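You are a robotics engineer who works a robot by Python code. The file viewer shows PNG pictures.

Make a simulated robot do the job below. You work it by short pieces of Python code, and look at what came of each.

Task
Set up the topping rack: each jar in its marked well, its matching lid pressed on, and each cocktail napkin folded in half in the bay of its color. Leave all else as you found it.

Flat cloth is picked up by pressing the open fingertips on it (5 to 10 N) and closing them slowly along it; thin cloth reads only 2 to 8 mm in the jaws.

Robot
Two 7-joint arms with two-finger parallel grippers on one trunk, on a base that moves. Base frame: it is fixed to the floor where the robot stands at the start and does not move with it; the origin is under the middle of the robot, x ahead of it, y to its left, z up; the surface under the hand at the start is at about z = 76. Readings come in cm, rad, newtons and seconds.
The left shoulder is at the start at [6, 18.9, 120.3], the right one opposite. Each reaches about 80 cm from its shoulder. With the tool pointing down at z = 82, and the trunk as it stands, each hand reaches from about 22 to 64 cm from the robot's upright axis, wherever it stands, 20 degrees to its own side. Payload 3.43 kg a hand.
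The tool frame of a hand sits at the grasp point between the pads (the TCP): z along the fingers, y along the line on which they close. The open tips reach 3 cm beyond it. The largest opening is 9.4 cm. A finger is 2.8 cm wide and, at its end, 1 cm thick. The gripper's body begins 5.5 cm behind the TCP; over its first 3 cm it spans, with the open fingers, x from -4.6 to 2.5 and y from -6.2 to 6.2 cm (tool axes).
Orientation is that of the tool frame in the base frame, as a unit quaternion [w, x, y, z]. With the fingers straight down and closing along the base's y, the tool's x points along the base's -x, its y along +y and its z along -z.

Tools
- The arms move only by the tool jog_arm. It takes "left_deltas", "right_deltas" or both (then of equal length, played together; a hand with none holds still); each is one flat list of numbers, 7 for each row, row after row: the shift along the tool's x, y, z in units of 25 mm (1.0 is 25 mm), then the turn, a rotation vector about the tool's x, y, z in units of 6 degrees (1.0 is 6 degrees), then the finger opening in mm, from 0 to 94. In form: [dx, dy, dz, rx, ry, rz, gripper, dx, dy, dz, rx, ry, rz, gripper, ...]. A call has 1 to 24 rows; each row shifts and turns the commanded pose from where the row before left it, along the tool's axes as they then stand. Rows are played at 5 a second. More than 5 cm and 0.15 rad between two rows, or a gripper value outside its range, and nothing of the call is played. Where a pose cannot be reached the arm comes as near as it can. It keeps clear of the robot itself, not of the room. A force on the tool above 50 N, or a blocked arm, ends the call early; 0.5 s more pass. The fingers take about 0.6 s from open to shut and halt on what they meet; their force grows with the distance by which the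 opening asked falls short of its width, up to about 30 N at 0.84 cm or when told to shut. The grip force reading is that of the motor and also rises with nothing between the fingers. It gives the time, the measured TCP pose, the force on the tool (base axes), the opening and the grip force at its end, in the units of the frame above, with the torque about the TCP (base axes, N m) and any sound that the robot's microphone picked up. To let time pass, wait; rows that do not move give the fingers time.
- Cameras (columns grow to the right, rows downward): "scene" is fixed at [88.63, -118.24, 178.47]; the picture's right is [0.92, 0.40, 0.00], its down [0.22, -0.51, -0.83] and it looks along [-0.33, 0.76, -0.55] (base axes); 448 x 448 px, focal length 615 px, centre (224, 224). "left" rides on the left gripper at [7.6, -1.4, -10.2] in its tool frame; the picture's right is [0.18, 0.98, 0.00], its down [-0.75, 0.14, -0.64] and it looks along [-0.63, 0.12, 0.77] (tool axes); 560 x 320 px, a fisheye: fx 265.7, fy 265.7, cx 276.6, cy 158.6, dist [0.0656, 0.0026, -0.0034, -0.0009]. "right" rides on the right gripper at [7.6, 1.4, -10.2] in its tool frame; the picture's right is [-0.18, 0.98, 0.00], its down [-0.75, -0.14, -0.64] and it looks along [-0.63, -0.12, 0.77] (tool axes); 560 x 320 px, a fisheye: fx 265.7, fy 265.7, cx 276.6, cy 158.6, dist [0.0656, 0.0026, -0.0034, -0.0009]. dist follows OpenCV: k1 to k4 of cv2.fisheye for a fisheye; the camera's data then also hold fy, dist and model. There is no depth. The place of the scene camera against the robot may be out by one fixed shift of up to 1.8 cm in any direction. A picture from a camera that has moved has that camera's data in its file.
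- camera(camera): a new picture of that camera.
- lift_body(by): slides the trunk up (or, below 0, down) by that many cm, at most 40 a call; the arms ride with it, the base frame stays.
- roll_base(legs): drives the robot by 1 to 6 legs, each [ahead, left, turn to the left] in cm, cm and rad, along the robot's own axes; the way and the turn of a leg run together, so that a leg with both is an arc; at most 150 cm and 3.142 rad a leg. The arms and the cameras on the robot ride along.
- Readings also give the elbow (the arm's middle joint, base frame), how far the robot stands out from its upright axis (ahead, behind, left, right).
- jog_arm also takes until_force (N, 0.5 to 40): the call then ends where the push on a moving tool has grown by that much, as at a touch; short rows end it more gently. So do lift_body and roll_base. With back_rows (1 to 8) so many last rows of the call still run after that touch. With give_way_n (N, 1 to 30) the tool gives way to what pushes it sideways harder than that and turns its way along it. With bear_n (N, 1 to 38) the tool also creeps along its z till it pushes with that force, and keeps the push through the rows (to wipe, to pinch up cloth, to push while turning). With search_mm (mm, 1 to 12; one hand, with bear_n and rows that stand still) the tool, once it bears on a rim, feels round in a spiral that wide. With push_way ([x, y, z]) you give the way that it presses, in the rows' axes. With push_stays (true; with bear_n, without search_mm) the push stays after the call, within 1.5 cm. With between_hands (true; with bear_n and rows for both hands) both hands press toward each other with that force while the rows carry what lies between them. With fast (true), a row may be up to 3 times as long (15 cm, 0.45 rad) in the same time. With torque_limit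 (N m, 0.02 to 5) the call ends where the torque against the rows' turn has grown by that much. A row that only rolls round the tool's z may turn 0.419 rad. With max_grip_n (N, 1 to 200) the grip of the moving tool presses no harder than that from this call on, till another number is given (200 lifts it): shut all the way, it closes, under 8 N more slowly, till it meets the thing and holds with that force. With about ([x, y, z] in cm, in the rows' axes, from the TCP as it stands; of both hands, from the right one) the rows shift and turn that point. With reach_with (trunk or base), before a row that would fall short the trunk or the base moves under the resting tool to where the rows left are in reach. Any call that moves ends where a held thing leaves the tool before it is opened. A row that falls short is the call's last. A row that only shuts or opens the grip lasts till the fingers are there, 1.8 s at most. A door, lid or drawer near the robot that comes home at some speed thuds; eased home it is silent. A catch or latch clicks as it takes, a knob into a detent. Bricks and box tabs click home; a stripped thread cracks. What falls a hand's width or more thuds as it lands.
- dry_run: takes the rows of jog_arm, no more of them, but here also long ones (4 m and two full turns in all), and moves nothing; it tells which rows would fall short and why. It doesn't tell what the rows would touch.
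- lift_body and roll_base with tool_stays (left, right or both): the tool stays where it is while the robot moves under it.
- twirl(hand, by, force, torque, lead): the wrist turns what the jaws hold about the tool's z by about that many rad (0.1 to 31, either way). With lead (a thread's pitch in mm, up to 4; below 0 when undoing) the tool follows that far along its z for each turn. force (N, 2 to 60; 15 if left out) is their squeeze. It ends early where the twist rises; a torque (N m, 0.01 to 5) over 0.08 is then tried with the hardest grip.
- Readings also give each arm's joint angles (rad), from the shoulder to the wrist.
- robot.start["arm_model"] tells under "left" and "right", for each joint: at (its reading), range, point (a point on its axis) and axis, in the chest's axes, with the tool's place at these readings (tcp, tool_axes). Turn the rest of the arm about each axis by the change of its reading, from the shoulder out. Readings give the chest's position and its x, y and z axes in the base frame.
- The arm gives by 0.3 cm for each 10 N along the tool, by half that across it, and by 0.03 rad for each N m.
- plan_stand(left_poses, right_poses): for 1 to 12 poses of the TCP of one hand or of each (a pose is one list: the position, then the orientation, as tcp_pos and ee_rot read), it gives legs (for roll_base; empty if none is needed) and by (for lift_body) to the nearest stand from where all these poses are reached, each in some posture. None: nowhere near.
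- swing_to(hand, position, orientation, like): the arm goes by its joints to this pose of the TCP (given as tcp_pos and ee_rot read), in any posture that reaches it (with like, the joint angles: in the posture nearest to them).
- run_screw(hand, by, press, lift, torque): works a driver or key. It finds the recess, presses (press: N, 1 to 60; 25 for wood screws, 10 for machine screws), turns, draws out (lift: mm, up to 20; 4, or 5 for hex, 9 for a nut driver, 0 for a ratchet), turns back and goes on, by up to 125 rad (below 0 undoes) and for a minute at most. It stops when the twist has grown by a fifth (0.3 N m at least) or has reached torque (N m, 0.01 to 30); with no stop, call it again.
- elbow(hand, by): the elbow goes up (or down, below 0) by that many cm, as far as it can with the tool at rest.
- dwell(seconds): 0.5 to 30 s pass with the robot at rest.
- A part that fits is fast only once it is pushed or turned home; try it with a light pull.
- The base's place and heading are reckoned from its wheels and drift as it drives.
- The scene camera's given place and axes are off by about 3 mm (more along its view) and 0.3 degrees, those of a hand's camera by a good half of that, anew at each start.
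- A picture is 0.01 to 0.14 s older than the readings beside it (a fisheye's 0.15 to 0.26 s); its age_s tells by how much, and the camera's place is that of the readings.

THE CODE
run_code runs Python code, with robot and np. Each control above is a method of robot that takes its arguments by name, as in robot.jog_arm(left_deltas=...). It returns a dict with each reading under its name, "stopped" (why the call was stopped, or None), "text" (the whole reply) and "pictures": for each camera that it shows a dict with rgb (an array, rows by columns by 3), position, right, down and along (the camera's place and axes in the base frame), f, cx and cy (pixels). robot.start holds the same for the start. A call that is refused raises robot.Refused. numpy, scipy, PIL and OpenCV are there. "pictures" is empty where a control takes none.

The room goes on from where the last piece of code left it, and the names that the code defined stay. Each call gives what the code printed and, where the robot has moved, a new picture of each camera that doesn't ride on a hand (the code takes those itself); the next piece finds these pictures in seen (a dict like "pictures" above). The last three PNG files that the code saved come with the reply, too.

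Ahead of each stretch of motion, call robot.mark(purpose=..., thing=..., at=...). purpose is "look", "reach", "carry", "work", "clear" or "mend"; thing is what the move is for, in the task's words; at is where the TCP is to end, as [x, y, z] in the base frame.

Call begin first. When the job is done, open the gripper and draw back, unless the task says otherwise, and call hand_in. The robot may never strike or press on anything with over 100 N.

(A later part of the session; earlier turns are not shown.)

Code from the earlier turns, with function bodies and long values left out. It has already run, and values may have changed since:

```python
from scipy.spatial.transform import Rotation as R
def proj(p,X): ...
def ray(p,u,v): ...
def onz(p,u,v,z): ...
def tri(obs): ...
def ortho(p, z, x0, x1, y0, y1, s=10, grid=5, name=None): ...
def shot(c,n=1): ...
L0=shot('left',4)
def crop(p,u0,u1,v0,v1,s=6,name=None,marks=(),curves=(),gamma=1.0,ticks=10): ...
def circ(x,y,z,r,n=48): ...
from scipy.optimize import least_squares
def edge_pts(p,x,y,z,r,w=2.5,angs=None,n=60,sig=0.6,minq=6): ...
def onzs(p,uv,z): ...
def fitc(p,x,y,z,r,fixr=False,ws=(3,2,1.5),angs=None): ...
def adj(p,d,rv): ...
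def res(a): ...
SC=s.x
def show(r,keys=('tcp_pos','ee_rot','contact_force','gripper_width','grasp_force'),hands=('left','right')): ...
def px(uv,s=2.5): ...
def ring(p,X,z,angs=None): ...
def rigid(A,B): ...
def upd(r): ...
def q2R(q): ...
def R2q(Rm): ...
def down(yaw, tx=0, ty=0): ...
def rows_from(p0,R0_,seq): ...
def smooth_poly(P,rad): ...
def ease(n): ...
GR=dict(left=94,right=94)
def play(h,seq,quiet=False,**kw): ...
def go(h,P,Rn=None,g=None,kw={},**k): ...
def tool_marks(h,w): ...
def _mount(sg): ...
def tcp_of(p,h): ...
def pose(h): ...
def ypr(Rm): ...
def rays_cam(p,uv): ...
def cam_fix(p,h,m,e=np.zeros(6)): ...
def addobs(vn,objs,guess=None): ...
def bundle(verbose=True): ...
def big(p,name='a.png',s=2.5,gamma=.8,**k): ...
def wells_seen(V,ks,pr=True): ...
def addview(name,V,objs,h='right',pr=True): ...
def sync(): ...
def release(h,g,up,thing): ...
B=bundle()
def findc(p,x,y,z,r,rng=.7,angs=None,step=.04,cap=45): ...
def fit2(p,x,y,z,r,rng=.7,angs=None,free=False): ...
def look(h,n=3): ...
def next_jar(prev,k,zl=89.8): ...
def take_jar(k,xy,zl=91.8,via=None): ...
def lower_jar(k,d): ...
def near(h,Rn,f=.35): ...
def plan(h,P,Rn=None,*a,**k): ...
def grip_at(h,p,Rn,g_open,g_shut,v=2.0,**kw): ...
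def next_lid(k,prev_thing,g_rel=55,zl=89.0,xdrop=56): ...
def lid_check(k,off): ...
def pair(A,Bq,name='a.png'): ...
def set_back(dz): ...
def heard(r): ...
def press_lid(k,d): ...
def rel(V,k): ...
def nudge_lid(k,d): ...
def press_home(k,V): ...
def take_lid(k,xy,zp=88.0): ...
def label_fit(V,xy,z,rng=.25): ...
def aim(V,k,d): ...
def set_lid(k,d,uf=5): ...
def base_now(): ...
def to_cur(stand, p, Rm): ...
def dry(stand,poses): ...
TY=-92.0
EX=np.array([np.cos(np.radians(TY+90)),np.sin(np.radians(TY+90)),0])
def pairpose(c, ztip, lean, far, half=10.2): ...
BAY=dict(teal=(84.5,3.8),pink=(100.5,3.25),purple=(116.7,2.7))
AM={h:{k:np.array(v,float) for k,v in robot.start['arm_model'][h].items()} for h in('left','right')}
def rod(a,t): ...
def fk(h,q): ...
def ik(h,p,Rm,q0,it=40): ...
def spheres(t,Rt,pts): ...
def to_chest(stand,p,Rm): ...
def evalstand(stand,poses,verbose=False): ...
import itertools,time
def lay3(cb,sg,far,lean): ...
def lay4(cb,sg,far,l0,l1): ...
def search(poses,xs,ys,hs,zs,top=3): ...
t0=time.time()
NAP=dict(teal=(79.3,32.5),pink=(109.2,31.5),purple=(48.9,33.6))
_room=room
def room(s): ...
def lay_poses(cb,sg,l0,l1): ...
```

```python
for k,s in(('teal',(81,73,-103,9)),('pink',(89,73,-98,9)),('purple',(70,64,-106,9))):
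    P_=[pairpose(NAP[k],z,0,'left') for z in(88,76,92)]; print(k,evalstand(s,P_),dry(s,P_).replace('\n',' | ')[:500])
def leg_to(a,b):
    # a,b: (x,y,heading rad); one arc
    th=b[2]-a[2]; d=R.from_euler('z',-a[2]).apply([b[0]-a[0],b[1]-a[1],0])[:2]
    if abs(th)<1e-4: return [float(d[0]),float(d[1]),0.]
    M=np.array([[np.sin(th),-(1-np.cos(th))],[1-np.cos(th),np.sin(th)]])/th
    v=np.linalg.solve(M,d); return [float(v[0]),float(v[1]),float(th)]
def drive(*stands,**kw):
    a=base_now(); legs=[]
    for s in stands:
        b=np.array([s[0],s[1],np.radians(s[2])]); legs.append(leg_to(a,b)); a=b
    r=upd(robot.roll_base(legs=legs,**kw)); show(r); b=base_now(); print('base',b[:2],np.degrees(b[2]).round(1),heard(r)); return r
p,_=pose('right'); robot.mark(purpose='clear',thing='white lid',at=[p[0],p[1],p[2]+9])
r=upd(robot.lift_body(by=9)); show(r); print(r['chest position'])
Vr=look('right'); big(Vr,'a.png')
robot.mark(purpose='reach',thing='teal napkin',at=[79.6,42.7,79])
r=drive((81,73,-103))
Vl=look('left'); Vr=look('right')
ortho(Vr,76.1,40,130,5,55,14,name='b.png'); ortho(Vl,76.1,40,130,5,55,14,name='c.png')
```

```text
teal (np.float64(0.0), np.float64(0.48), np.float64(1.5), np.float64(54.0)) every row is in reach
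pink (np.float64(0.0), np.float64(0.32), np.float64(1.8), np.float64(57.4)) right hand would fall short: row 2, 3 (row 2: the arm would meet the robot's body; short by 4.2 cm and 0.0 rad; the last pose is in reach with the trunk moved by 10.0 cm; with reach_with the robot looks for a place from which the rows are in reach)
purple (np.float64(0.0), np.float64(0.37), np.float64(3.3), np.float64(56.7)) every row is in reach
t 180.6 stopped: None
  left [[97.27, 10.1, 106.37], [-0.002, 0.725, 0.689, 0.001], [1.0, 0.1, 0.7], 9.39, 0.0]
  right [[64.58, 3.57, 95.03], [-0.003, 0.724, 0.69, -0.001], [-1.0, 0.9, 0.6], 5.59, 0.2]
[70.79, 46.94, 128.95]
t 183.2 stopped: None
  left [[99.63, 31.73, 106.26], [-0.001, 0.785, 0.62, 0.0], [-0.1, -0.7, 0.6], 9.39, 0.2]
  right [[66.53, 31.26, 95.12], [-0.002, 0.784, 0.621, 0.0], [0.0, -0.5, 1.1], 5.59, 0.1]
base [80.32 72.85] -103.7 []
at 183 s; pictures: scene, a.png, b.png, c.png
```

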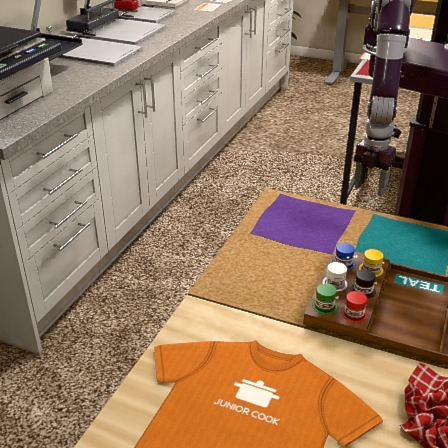

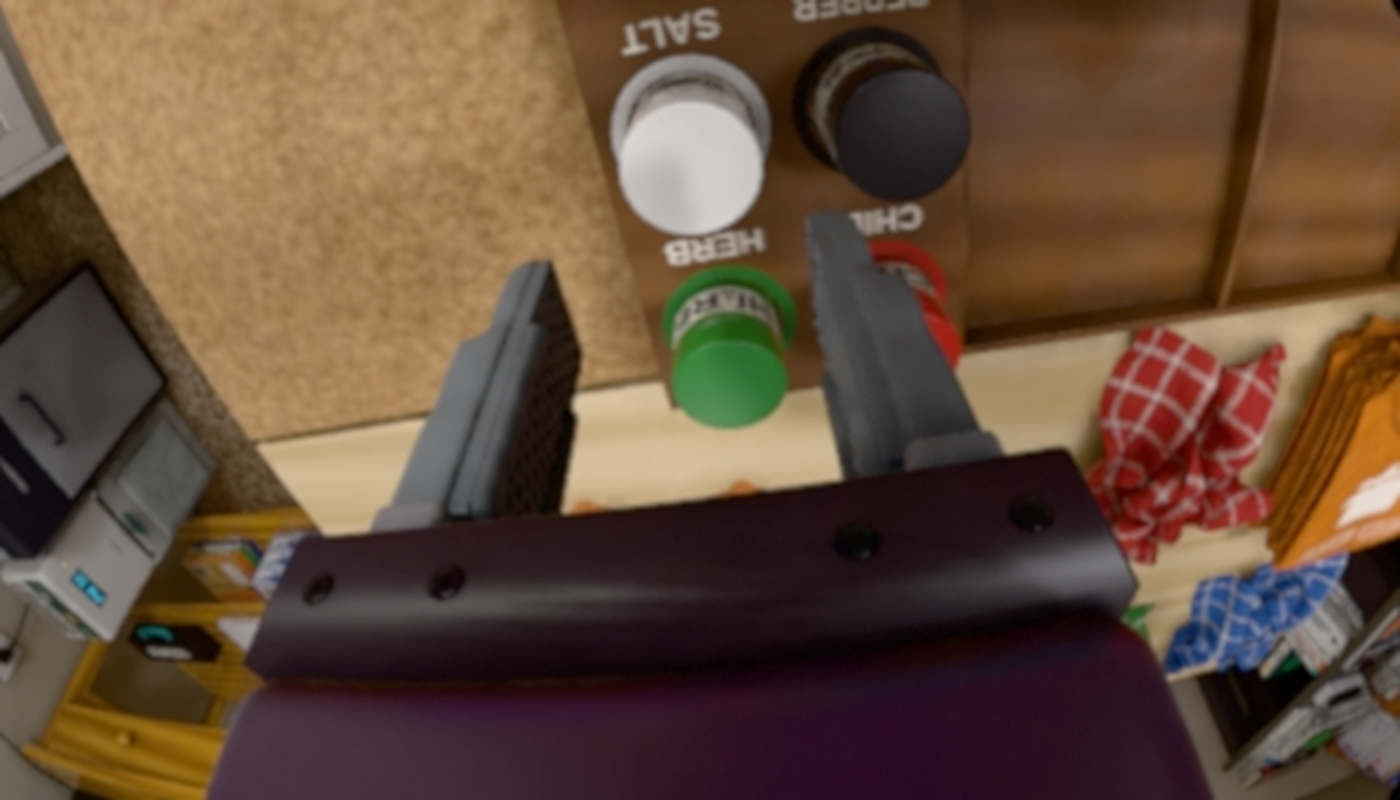

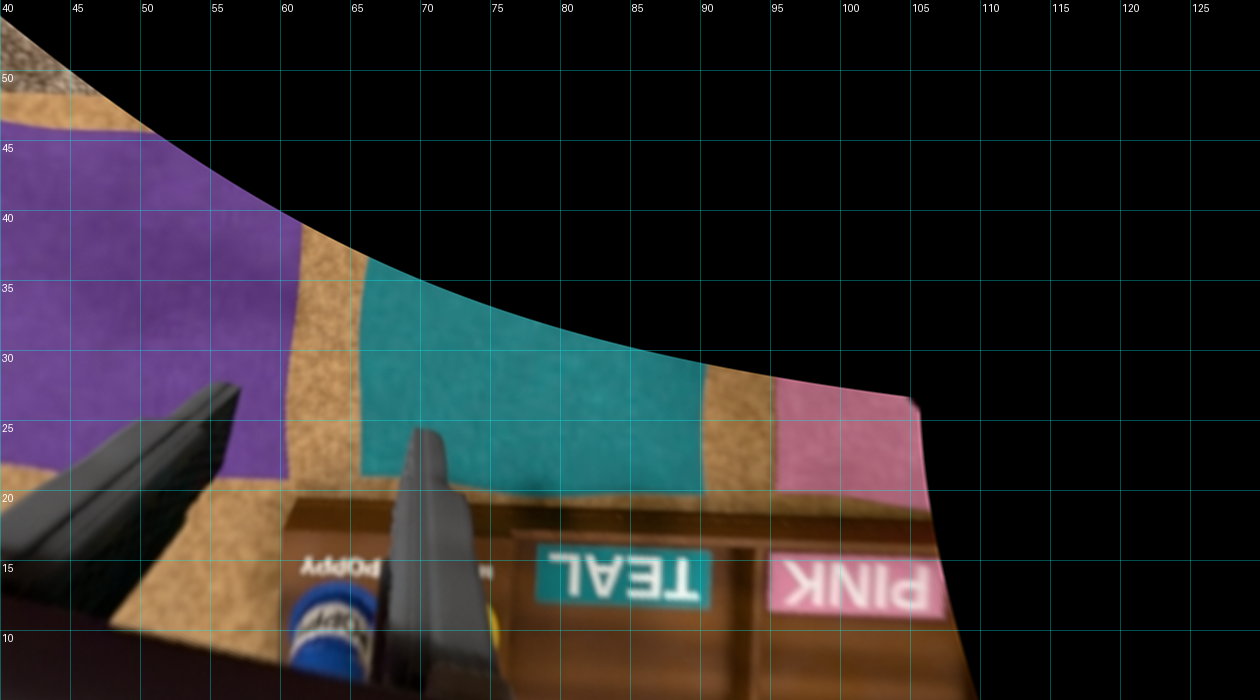

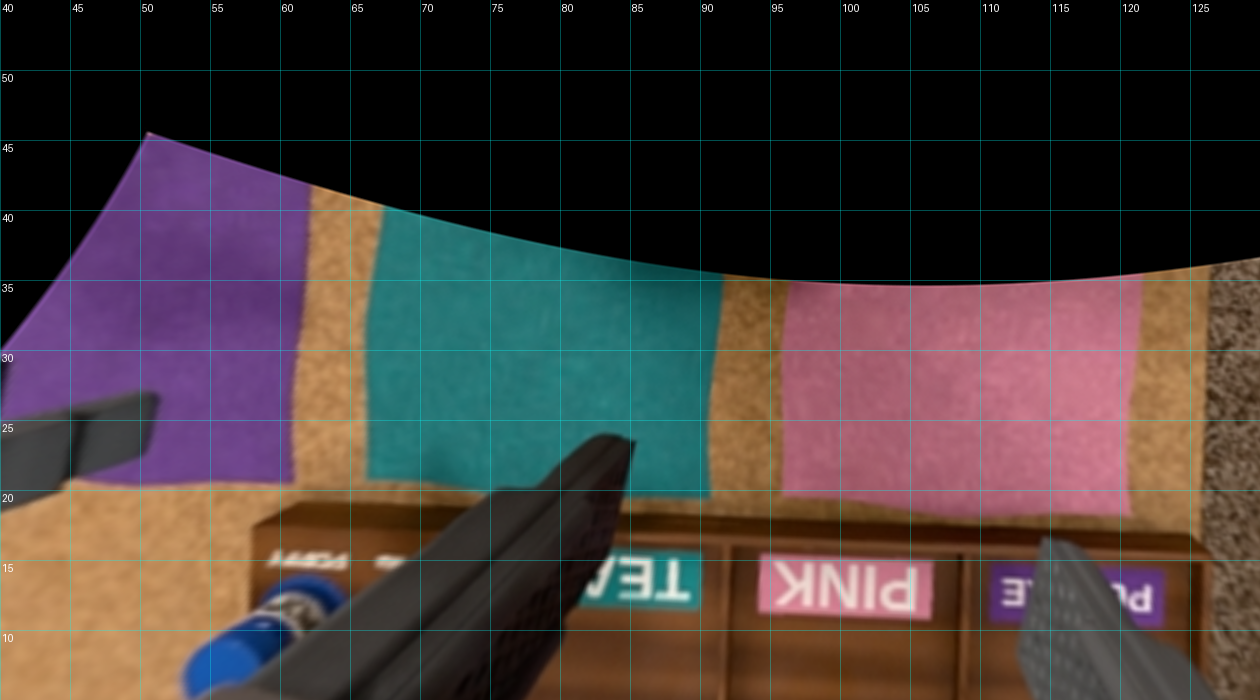

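```python
def rs_left(a):
    q=cam_fix(L0,'left',a); t,Rt=tcp_of(L0,'left'); f=B['f']
    o=[(proj(q,t+Rt.apply([f[0],sg*(9.39/2+f[2]),f[1]]))-uv)/.5 for sg,uv in((-1,(190.3,78.3)),(1,(363.7,107.7)))]
    return np.r_[np.concatenate(o),a/([.15]*3+[.003]*3)]
s=least_squares(rs_left,np.zeros(6)); print(s.x.round(3),s.fun.round(1)); B['m']['left']=s.x
def play2(seqs,quiet=False,check=True,**kw):
    rows={h+'_deltas':rows_from(*pose(h),seqs[h]) for h in seqs}
    if check:
        t=robot.dry_run(**rows)['text']
        if 'every row is in reach' not in t: print(t); raise Exception('dry run')
    r=upd(robot.jog_arm(**rows,**kw))
    for h in seqs: GR[h]=seqs[h][-1][2]
    if not quiet: show(r,hands=tuple(seqs)); print(heard(r)) if heard(r) else None
    return r
PK=dict(left=np.array([78.1,22.2]),right=np.array([79.55,42.2])); RP=down(-93.5)
robot.mark(purpose='reach',thing='teal napkin',at=[*PK['right'],79])
seqs=dict(left=plan('left',[[86,22.2,98],[*PK['left'],92],[*PK['left'],87]],RP,44,n=16,rad=6),right=plan('right',[[75,42.2,93],[*PK['right'],90],[*PK['right'],87]],RP,44,n=16,rad=5))
r=play2(seqs)
Vl=look('left'); Vr=look('right'); print(Vl['tcp'].round(2),Vr['tcp'].round(2))
ortho(Vr,76.1,55,105,10,55,22,name='b.png'); ortho(Vl,76.1,55,105,5,45,22,name='c.png')
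```

```text
[-0.172  0.099  0.256 -0.    -0.    -0.   ] [ 0.6  0.1 -0.6 -0.1 -1.1  0.7  1.7 -0.1 -0.1 -0. ]
t 187.4 stopped: None
  left [[78.07, 22.04, 87.15], [-0.001, 0.73, 0.683, 0.003], [-0.1, 0.5, -0.7], 4.39, 0.1]
  right [[79.49, 41.96, 87.15], [0.001, 0.728, 0.686, 0.0], [-0.7, 0.2, -0.2], 4.33, 0.1]
[78.12 22.15 87.12] [79.61 42.18 87.18]
at 187 s; pictures: scene, b.png, c.png
```

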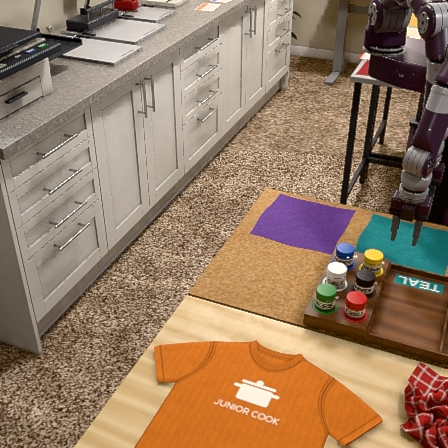

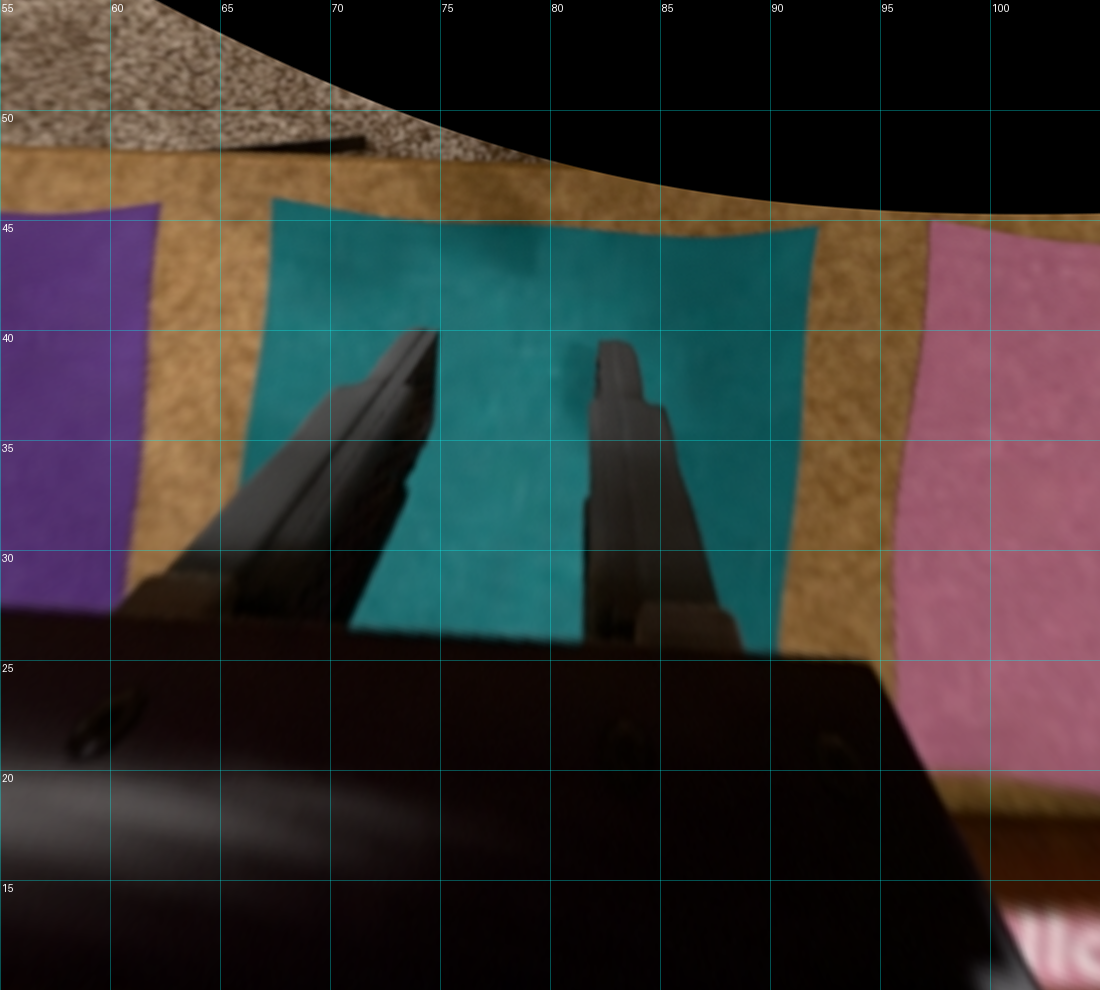

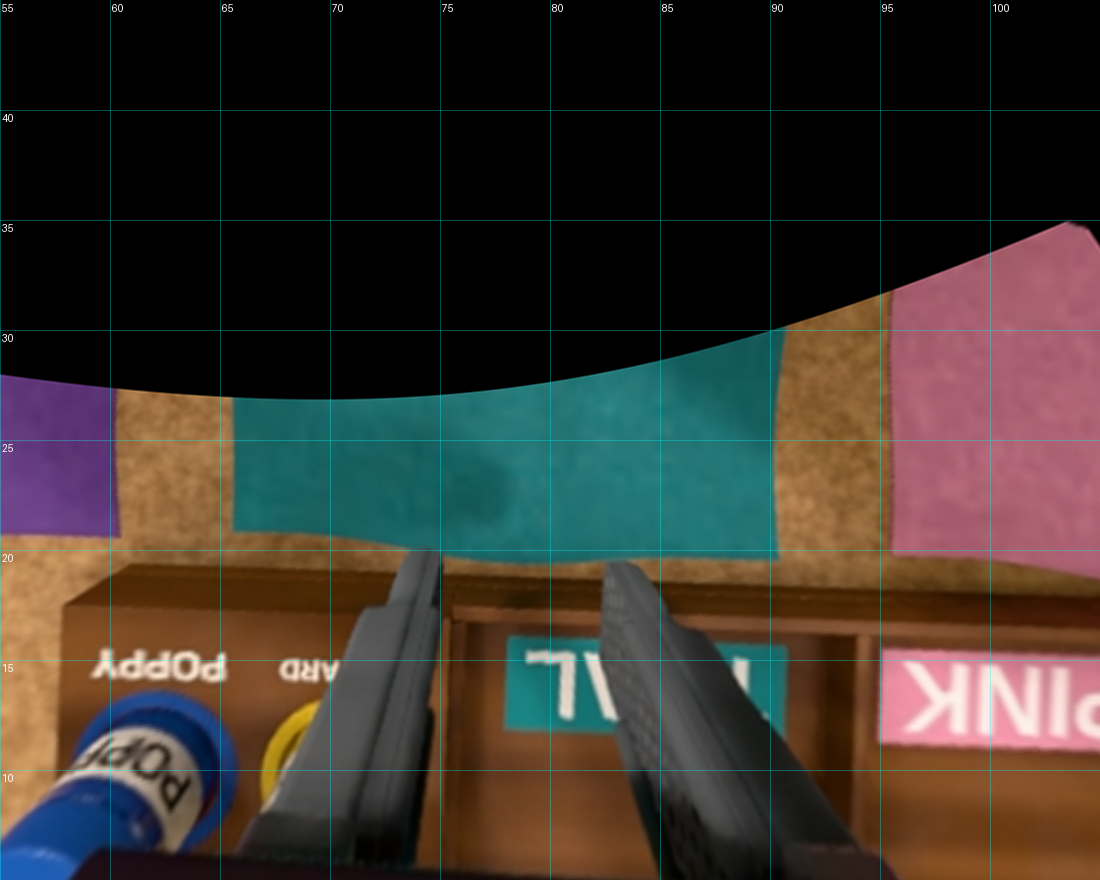

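```python
PK=dict(left=np.array([77.93,21.95]),right=np.array([79.5,42.3]))
seqs={h:plan(h,[[*PK[h],79.45]],RP,44,n=6) for h in PK}
r=play2(seqs)
robot.mark(purpose='work',thing='teal napkin',at=[*PK['right'],79])
z=[0,0,0,0,0,0,44]*4
r=upd(robot.jog_arm(left_deltas=z,right_deltas=z,bear_n=7)); show(r,keys=('tcp_pos','contact_force','mean force','wrist_torque','gripper_width'))
```

```text
t 189.1 stopped: None
  left [[78.03, 21.89, 79.43], [-0.001, 0.727, 0.686, 0.0], [-0.6, 0.3, 0.3], 4.39, 0.0]
  right [[79.38, 41.97, 79.27], [0.001, 0.728, 0.686, 0.0], [-0.5, -0.1, -0.5], 4.33, 0.0]
t 190.1 stopped: None
  left [[77.93, 21.9, 79.17], [-0.5, 1.9, 8.1], [0.04, 0.51, 4.28], [-0.02, -0.04, 0.05], 4.39]
  right [[79.48, 42.0, 79.07], [-0.3, 0.4, 7.4], [-0.5, -0.29, 5.37], [0.08, 0.04, -0.01], 4.33]
at 190 s; pictures: scene
```

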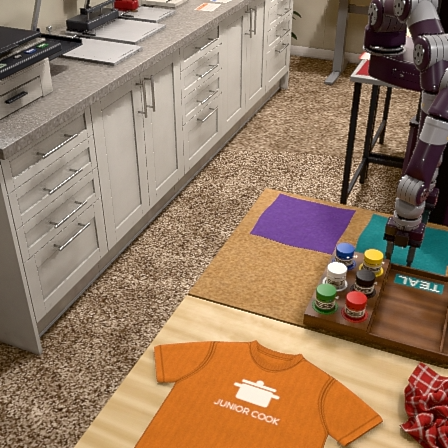

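```python
z=[]
for g in list(np.linspace(40,0,11))+[0,0]: z+=[0,0,0,0,0,0,float(g)]
r=upd(robot.jog_arm(left_deltas=z,right_deltas=z,bear_n=7)); show(r,keys=('tcp_pos','contact_force','gripper_width','grasp_force')); GR.update(left=0,right=0)
Vl=look('left'); Vr=look('right'); big(Vl,'a.png',2); big(Vr,'b.png',2)
```

```text
t 195.1 stopped: None
  left [[77.93, 21.81, 79.12], [-1.5, 0.6, 5.3], 0.2, 30.1]
  right [[79.49, 42.0, 79.22], [0.0, 0.4, 6.1], 0.17, 30.1]
at 195 s; pictures: scene, a.png, b.png
```

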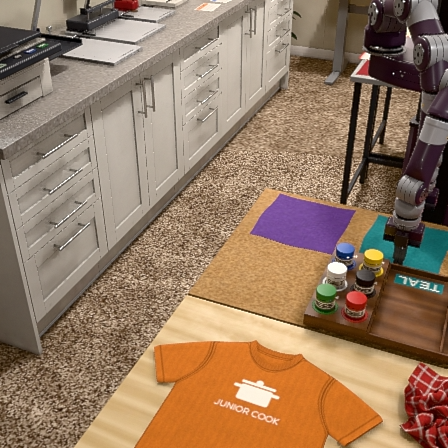

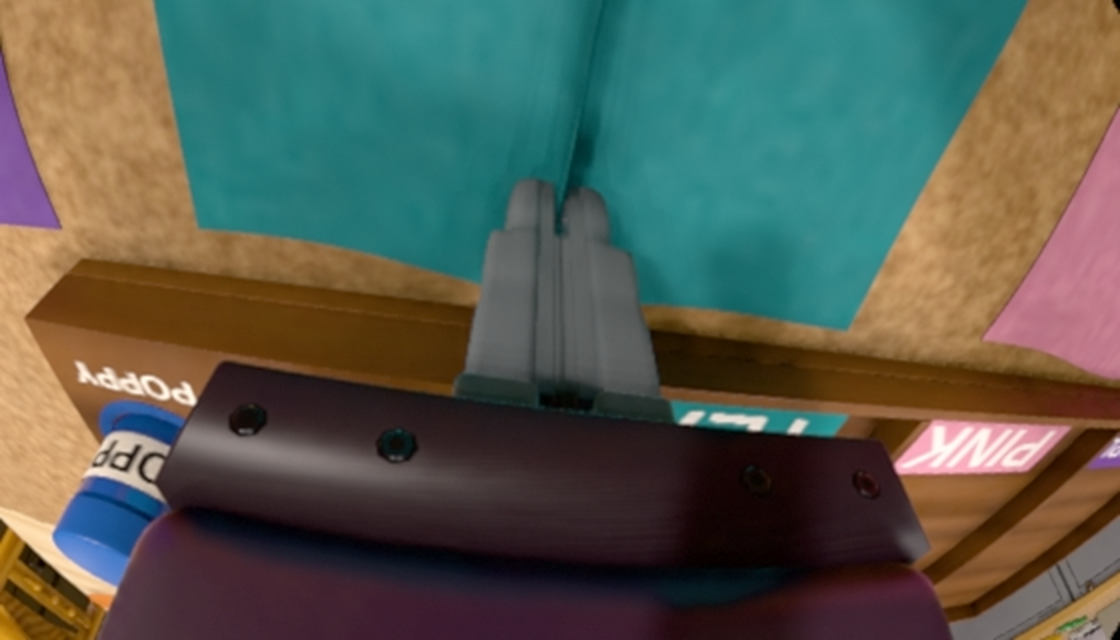

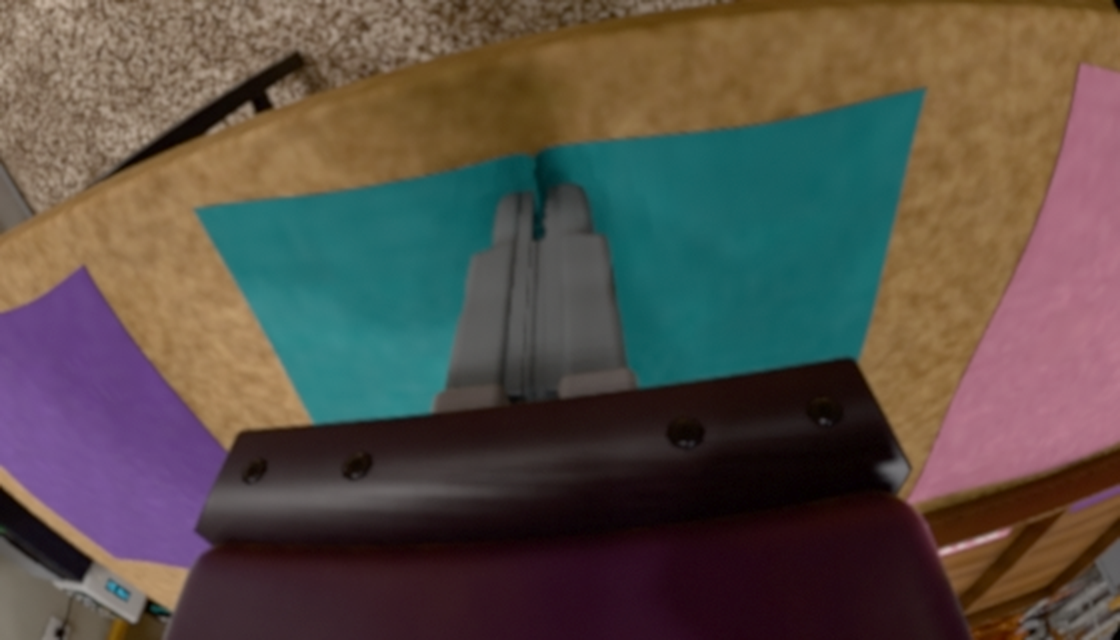

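```python
def P2(V,uv,z,s=2): return onz(V,(uv[0]+.5)/s-.5,(uv[1]+.5)/s-.5,z)
for V_,cs in((Vl,[(198,227),(850,329)]),(Vr,[(195,209),(926,87)])):
    X=[P2(V_,c,76.1) for c in cs]; print(V_['tcp'].round(2),[x.round(2) for x in X],[round(float((x-V_['tcp'])@V_['Rt'].apply([0,1,0])),2) for x in X])
pl,_=pose('left'); pr,_=pose('right')
robot.mark(purpose='work',thing='teal napkin',at=[pr[0],pr[1],95.5])
seqs={h:plan(h,[[p[0],p[1],95.9]],None,0,n=12) for h,p in(('left',pl),('right',pr))}
r=play2(seqs)
Vl=look('left'); Vr=look('right'); big(Vl,'a.png',2); big(Vr,'b.png',2)
Sx=adj(shot('scene',3),SC[:3],SC[3:]); crop(Sx,330,448,130,300,6,'c.png')
```

```text
[77.96 21.94 79.19] [array([66.89, 20.86, 76.1 ]), array([89.06, 19.36, 76.1 ])] [-11.0, 11.22]
[79.57 42.1  79.18] [array([69.03, 45.94, 76.1 ]), array([91.04, 44.48, 76.1 ])] [-10.76, 11.29]
t 198.0 stopped: None
  left [[77.96, 21.73, 95.56], [0.002, 0.726, 0.687, 0.002], [0.6, 0.8, 0.5], 0.2, 29.9]
  right [[79.57, 41.96, 95.53], [0.0, 0.728, 0.685, 0.0], [0.1, -0.9, 0.4], 0.17, 29.9]
at 200 s; pictures: scene, a.png, b.png, c.png
```

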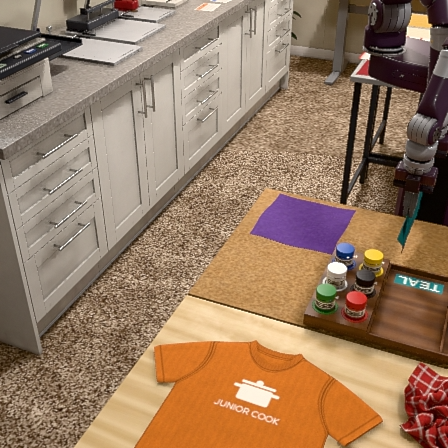

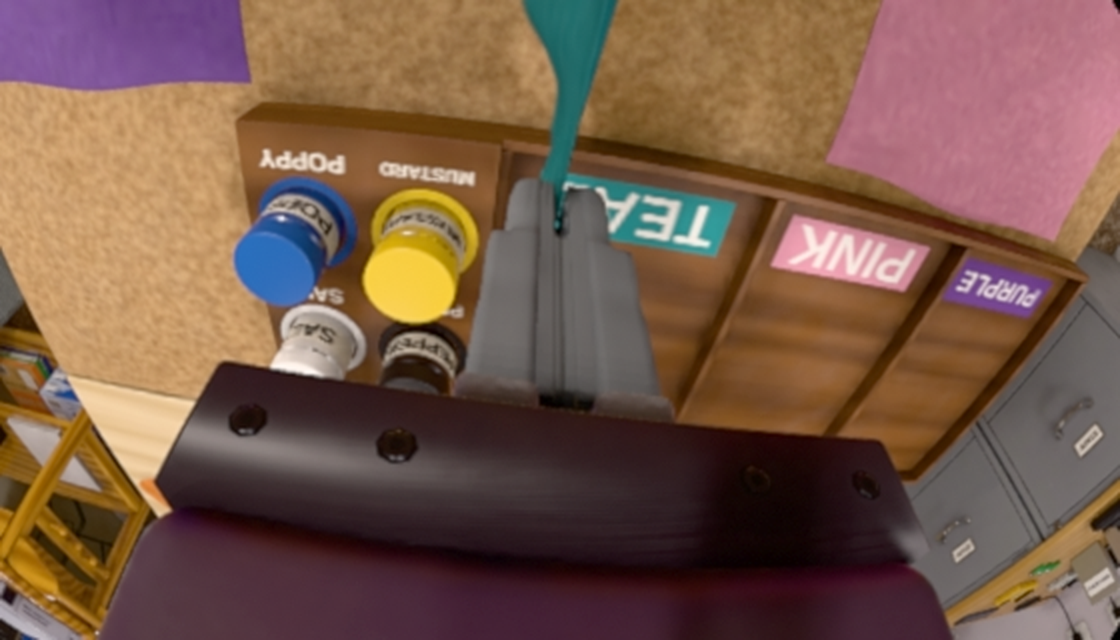

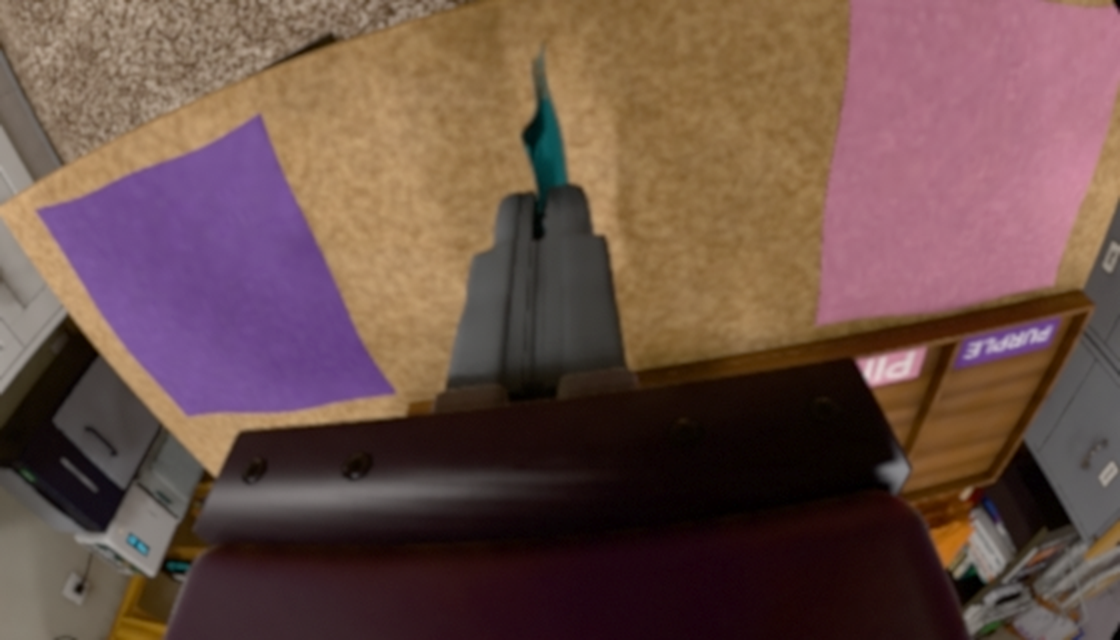

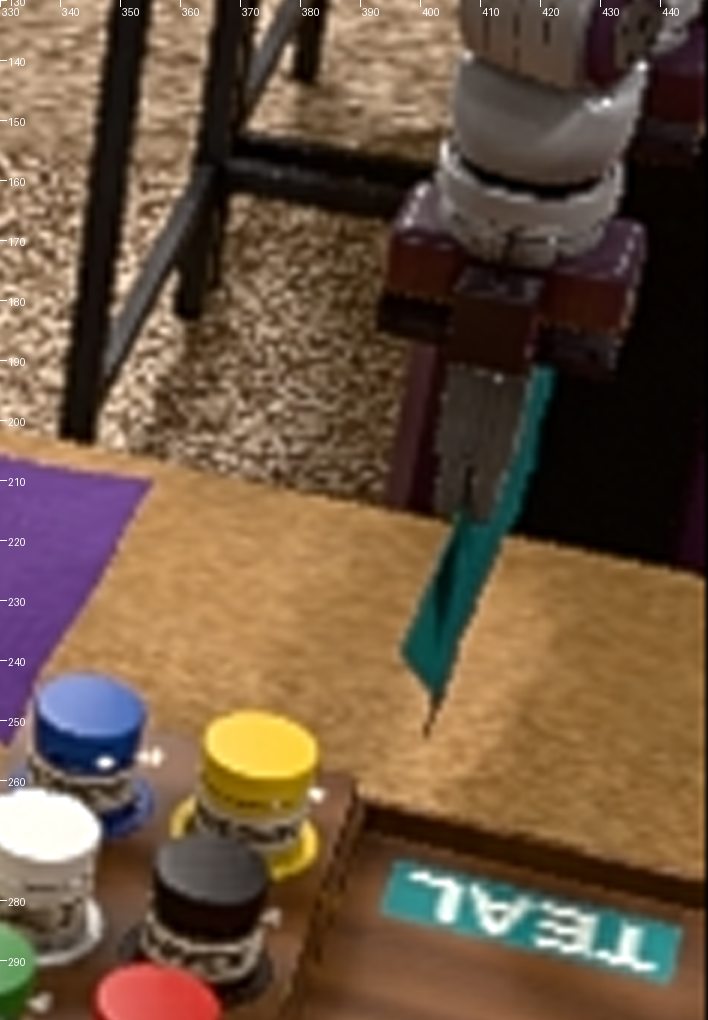

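```python
for s in[(81.5,45.5,-102,9),(83,46,-102,9)]:
    P_=lay_poses(BAY['teal'],1,10,20); print(s,evalstand(s,P_),dry(s,P_).replace('\n',' | ')[:500])
def onplane(V,uv,p0,n,s=2):
    d=ray(V,(uv[0]+.5)/s-.5,(uv[1]+.5)/s-.5); return V['position']+d*((p0-V['position'])@n)/(d@n)
robot.mark(purpose='carry',thing='teal napkin',at=[79,13.6,95.6])
r=drive((81.8,45.5,-102))
Vl=look('left'); Vr=look('right'); print(Vl['tcp'].round(2),Vr['tcp'].round(2),ypr(Vl['Rt']),ypr(Vr['Rt']))
ortho(Vr,77.1,65,110,-15,25,26,name='b.png'); ortho(Vl,77.1,65,110,-20,10,26,name='c.png')
```

```text
(81.5, 45.5, -102, 9) (np.float64(0.0), np.float64(0.14), np.float64(2.6), np.float64(54.9)) right hand would fall short: row 4, 5, 6 (row 4: the arm would meet the robot's body; short by 0.8 cm and 0.017 rad; the last pose is in reach with the trunk moved by -5.0 cm; with reach_with the robot looks for a place from which the rows are in reach)
(83, 46, -102, 9) (np.float64(0.0), np.float64(0.17), np.float64(2.7), np.float64(54.2)) right hand would fall short: row 5, 6 (row 5: the arm would meet the robot's body; short by 4.6 cm and 0.052 rad; the last pose is in reach with the trunk moved by -5.0 cm; with reach_with the robot looks for a place from which the rows are in reach)
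t 207.4 stopped: None
  left [[82.03, -5.82, 95.35], [-0.001, 0.712, 0.702, 0.0], [-1.1, 1.8, 0.3], 0.2, 30.1]
  right [[82.79, 14.59, 95.52], [0.0, 0.713, 0.701, 0.001], [0.4, -1.6, -0.6], 0.17, 30.1]
base [82.39 45.85] -100.8 []
[82.15 -5.57 95.36] [82.75 14.69 95.62] [-9.072e+01 -4.000e-02  5.000e-02] [-9.095e+01  7.000e-02  8.000e-02]
at 209 s; pictures: scene, b.png, c.png
```

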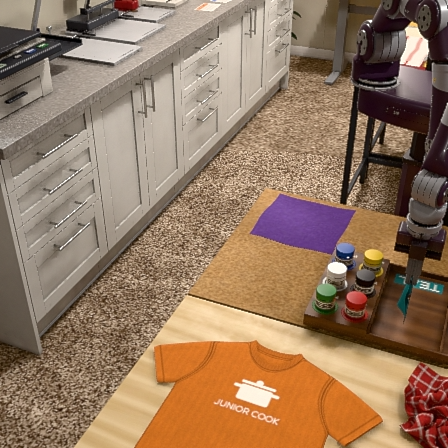

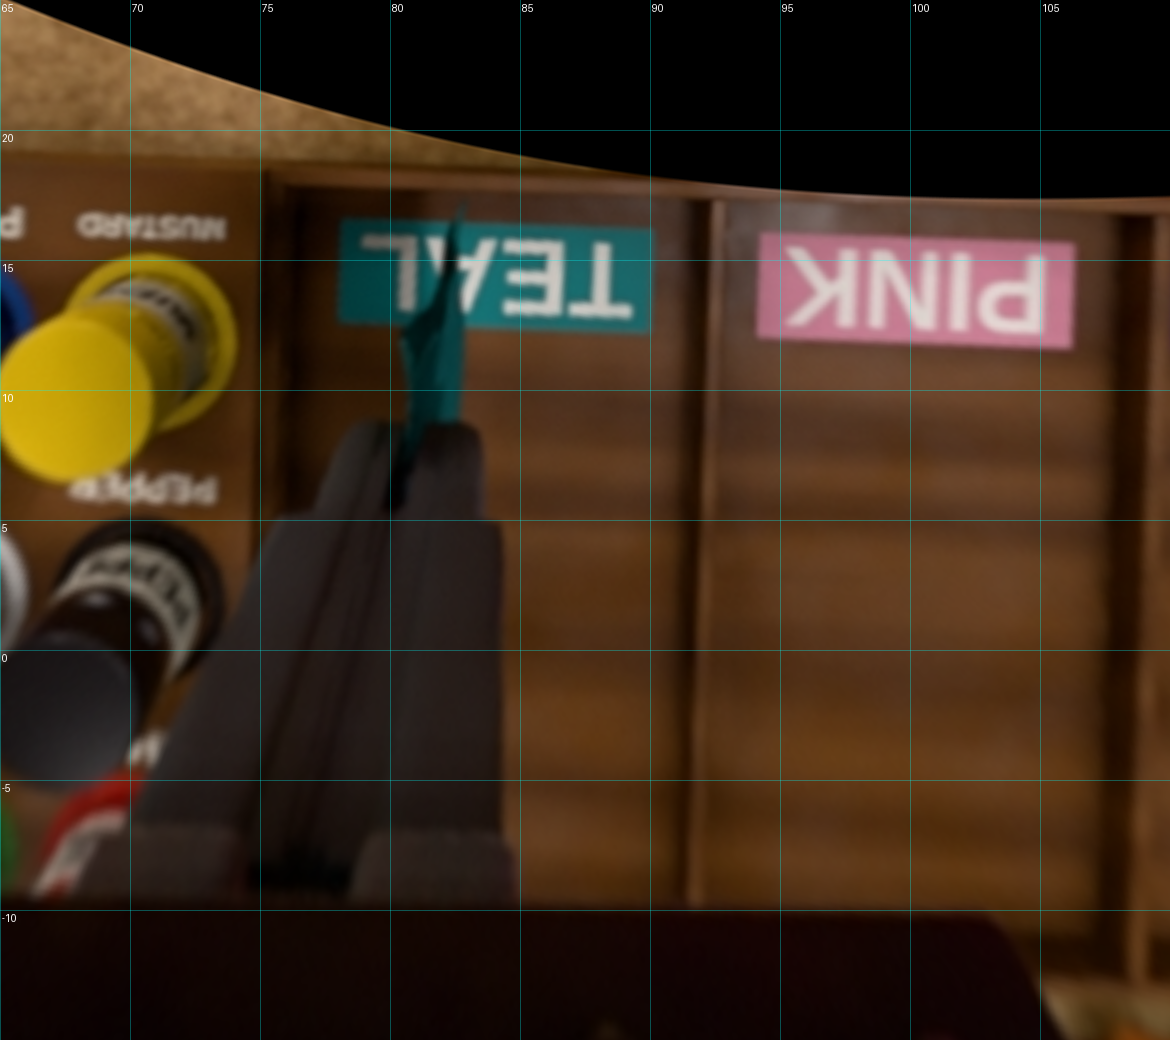

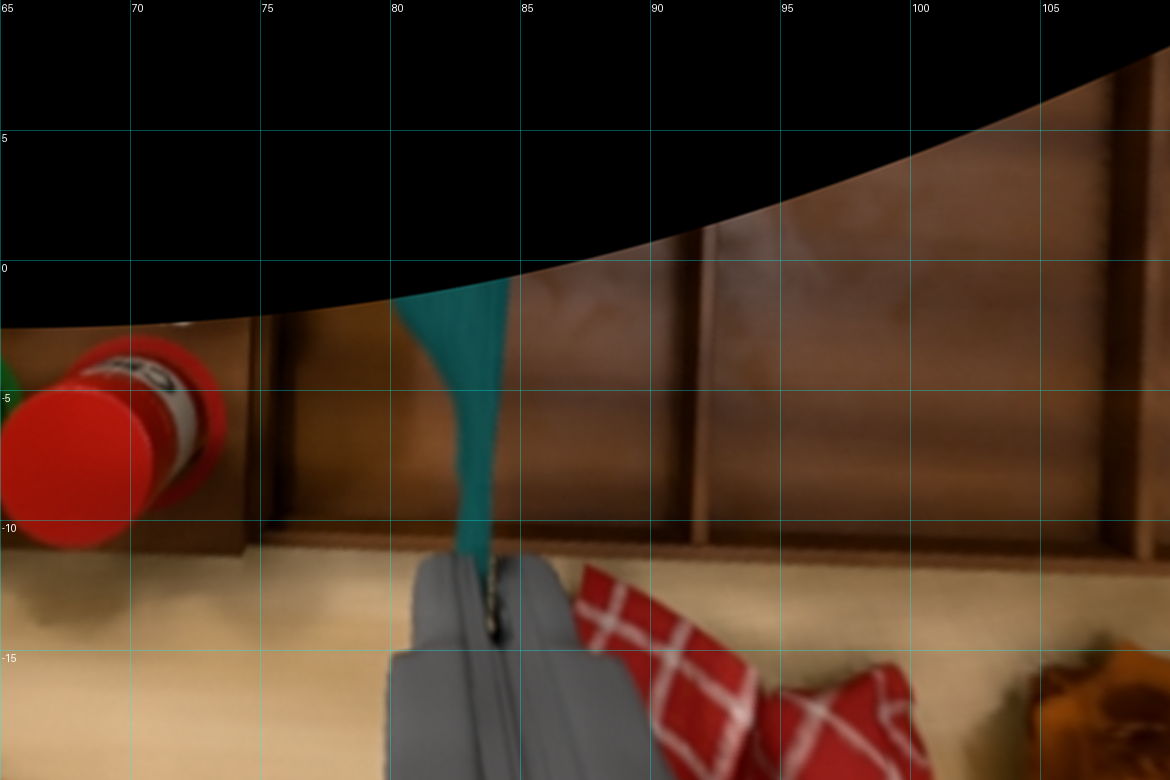

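```python
ZF=77.1
def cur_pair():
    (pl,Rl),(pr,Rr)=pose('left'),pose('right'); tl,tr=pl+Rl.apply([0,0,3]),pr+Rr.apply([0,0,3])
    d=tr-tl; return dict(c=(tl+tr)/2,ang=np.degrees(np.arctan2(-d[0],d[1])),t=dict(left=tl,right=tr),R=dict(left=Rl,right=Rr))
def rigid_pose(cp,c,dyaw,lean,ang,level=1.):
    # both hands as one body: tips' middle at c, turned by dyaw, leaning about the line between them
    Rz=R.from_euler('z',dyaw,degrees=True); ey=R.from_euler('z',ang,degrees=True).apply([0,1,0]); Rl=R.from_rotvec(np.radians(lean)*ey); out={}
    for h in('left','right'):
        o=Rz.apply(cp['t'][h]-cp['c']); o[2]*=(1-level); Rm=Rl*Rz*cp['R'][h]; out[h]=(np.array(c)+o-Rm.apply([0,0,3]),Rm)
    return out
LAY=np.array([(0,11.0),(1.5,10.5),(3,9.7),(5,8.3),(7,6.4),(8.7,4.3),(10,2.4),(10.7,1.25),(11.3,0.85)])
def pre_seq(cp,bay,ang,sg,l0,L=11.1,dy=-.35,ztop=None,n=7,zend=None):
    ex=R.from_euler('z',ang,degrees=True).apply([1,0,0]); ey=R.from_euler('z',ang,degrees=True).apply([0,1,0])
    c0=np.r_[bay,0]+dy*ey+sg*(-6.2-.2)*ex; c0[2]=ZF+L+2.2 if zend is None else zend
    out=[rigid_pose(cp,cp['c']+(c0-cp['c'])*np.array([f,f,f**2]),(ang-cp['ang'])*f,sg*l0*f,ang,f) for f in ease(n)]
    return out,c0,ex
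def lay_seq(cp,bay,ang,sg,l0,l1,L=11.1,dy=-.35,n=14):
    pre,c0,ex=pre_seq(cp,bay,ang,sg,l0,L,dy)
    C=np.r_[[(0,c0[2]-ZF)],[(0,L+.4)],LAY*[(L+.2)/11.3,1]*[1,1]]; C[2:-2,1]*=L/11.1
    s=np.r_[0,np.cumsum(np.linalg.norm(np.diff(C,axis=0),axis=1))]; out=[]
    for f in ease(n):
        u,w=np.interp(f*s[-1],s,C[:,0]),np.interp(f*s[-1],s,C[:,1]); c=c0+sg*u*ex; c[2]=ZF+w
        out.append(rigid_pose(cp,c,ang-cp['ang'],sg*(l0+(l1-l0)*f),ang))
    return pre,out
def as_seqs(PS,g=0): return {h:[(a[h][0],a[h][1],g) for a in PS] for h in('left','right')}
cp=cur_pair(); print(cp['c'],cp['ang']); b=base_now()
for l0,l1 in((10,22),(8,16),(6,10)):
    pre,lay=lay_seq(cp,(83.7,3.9),-1.7,1,l0,l1); up={h:(lay[-1][h][0]-lay[-1][h][1].apply([0,0,5]),lay[-1][h][1]) for h in AM}
    for dz in(0,-3,-5):
        print(l0,l1,dz,dry((b[0],b[1],np.degrees(b[2]),dz),pre+lay+[up]).replace('\n',' | ')[:260])
```

```text
[82.45817682  4.58820186 92.49523609] -1.716471411468318
10 22 0 every row is in reach
10 22 -3 every row is in reach
10 22 -5 every row is in reach
8 16 0 every row is in reach
8 16 -3 every row is in reach
8 16 -5 every row is in reach
6 10 0 every row is in reach
6 10 -3 every row is in reach
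6 10 -5 every row is in reach
at 217 s; pictures: scene
```

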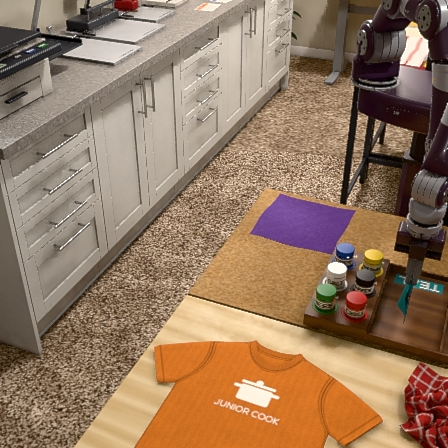

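```python
cp=cur_pair()
pre,c0,ex=pre_seq(cp,(84.1,3.9),-1.7,1,10,zend=90.3)
r=play2(as_seqs(pre))
Vl=look('left'); Vr=look('right'); big(Vl,'a.png',2); big(Vr,'b.png',2)
Sx=adj(shot('scene',3),SC[:3],SC[3:]); crop(Sx,340,448,220,370,7,'c.png',gamma=.8)
print(cur_pair()['c'])
```

```text
t 223.6 stopped: None
  left [[77.77, -6.49, 93.34], [-0.064, 0.709, 0.699, -0.06], [-0.1, 0.7, -0.3], 0.18, 30.6]
  right [[78.55, 13.74, 93.12], [-0.062, 0.711, 0.698, -0.06], [0.5, -0.1, 1.0], 0.17, 29.6]
[77.64126742  3.7661394  90.38035133]
at 224 s; pictures: scene, a.png, b.png, c.png
```

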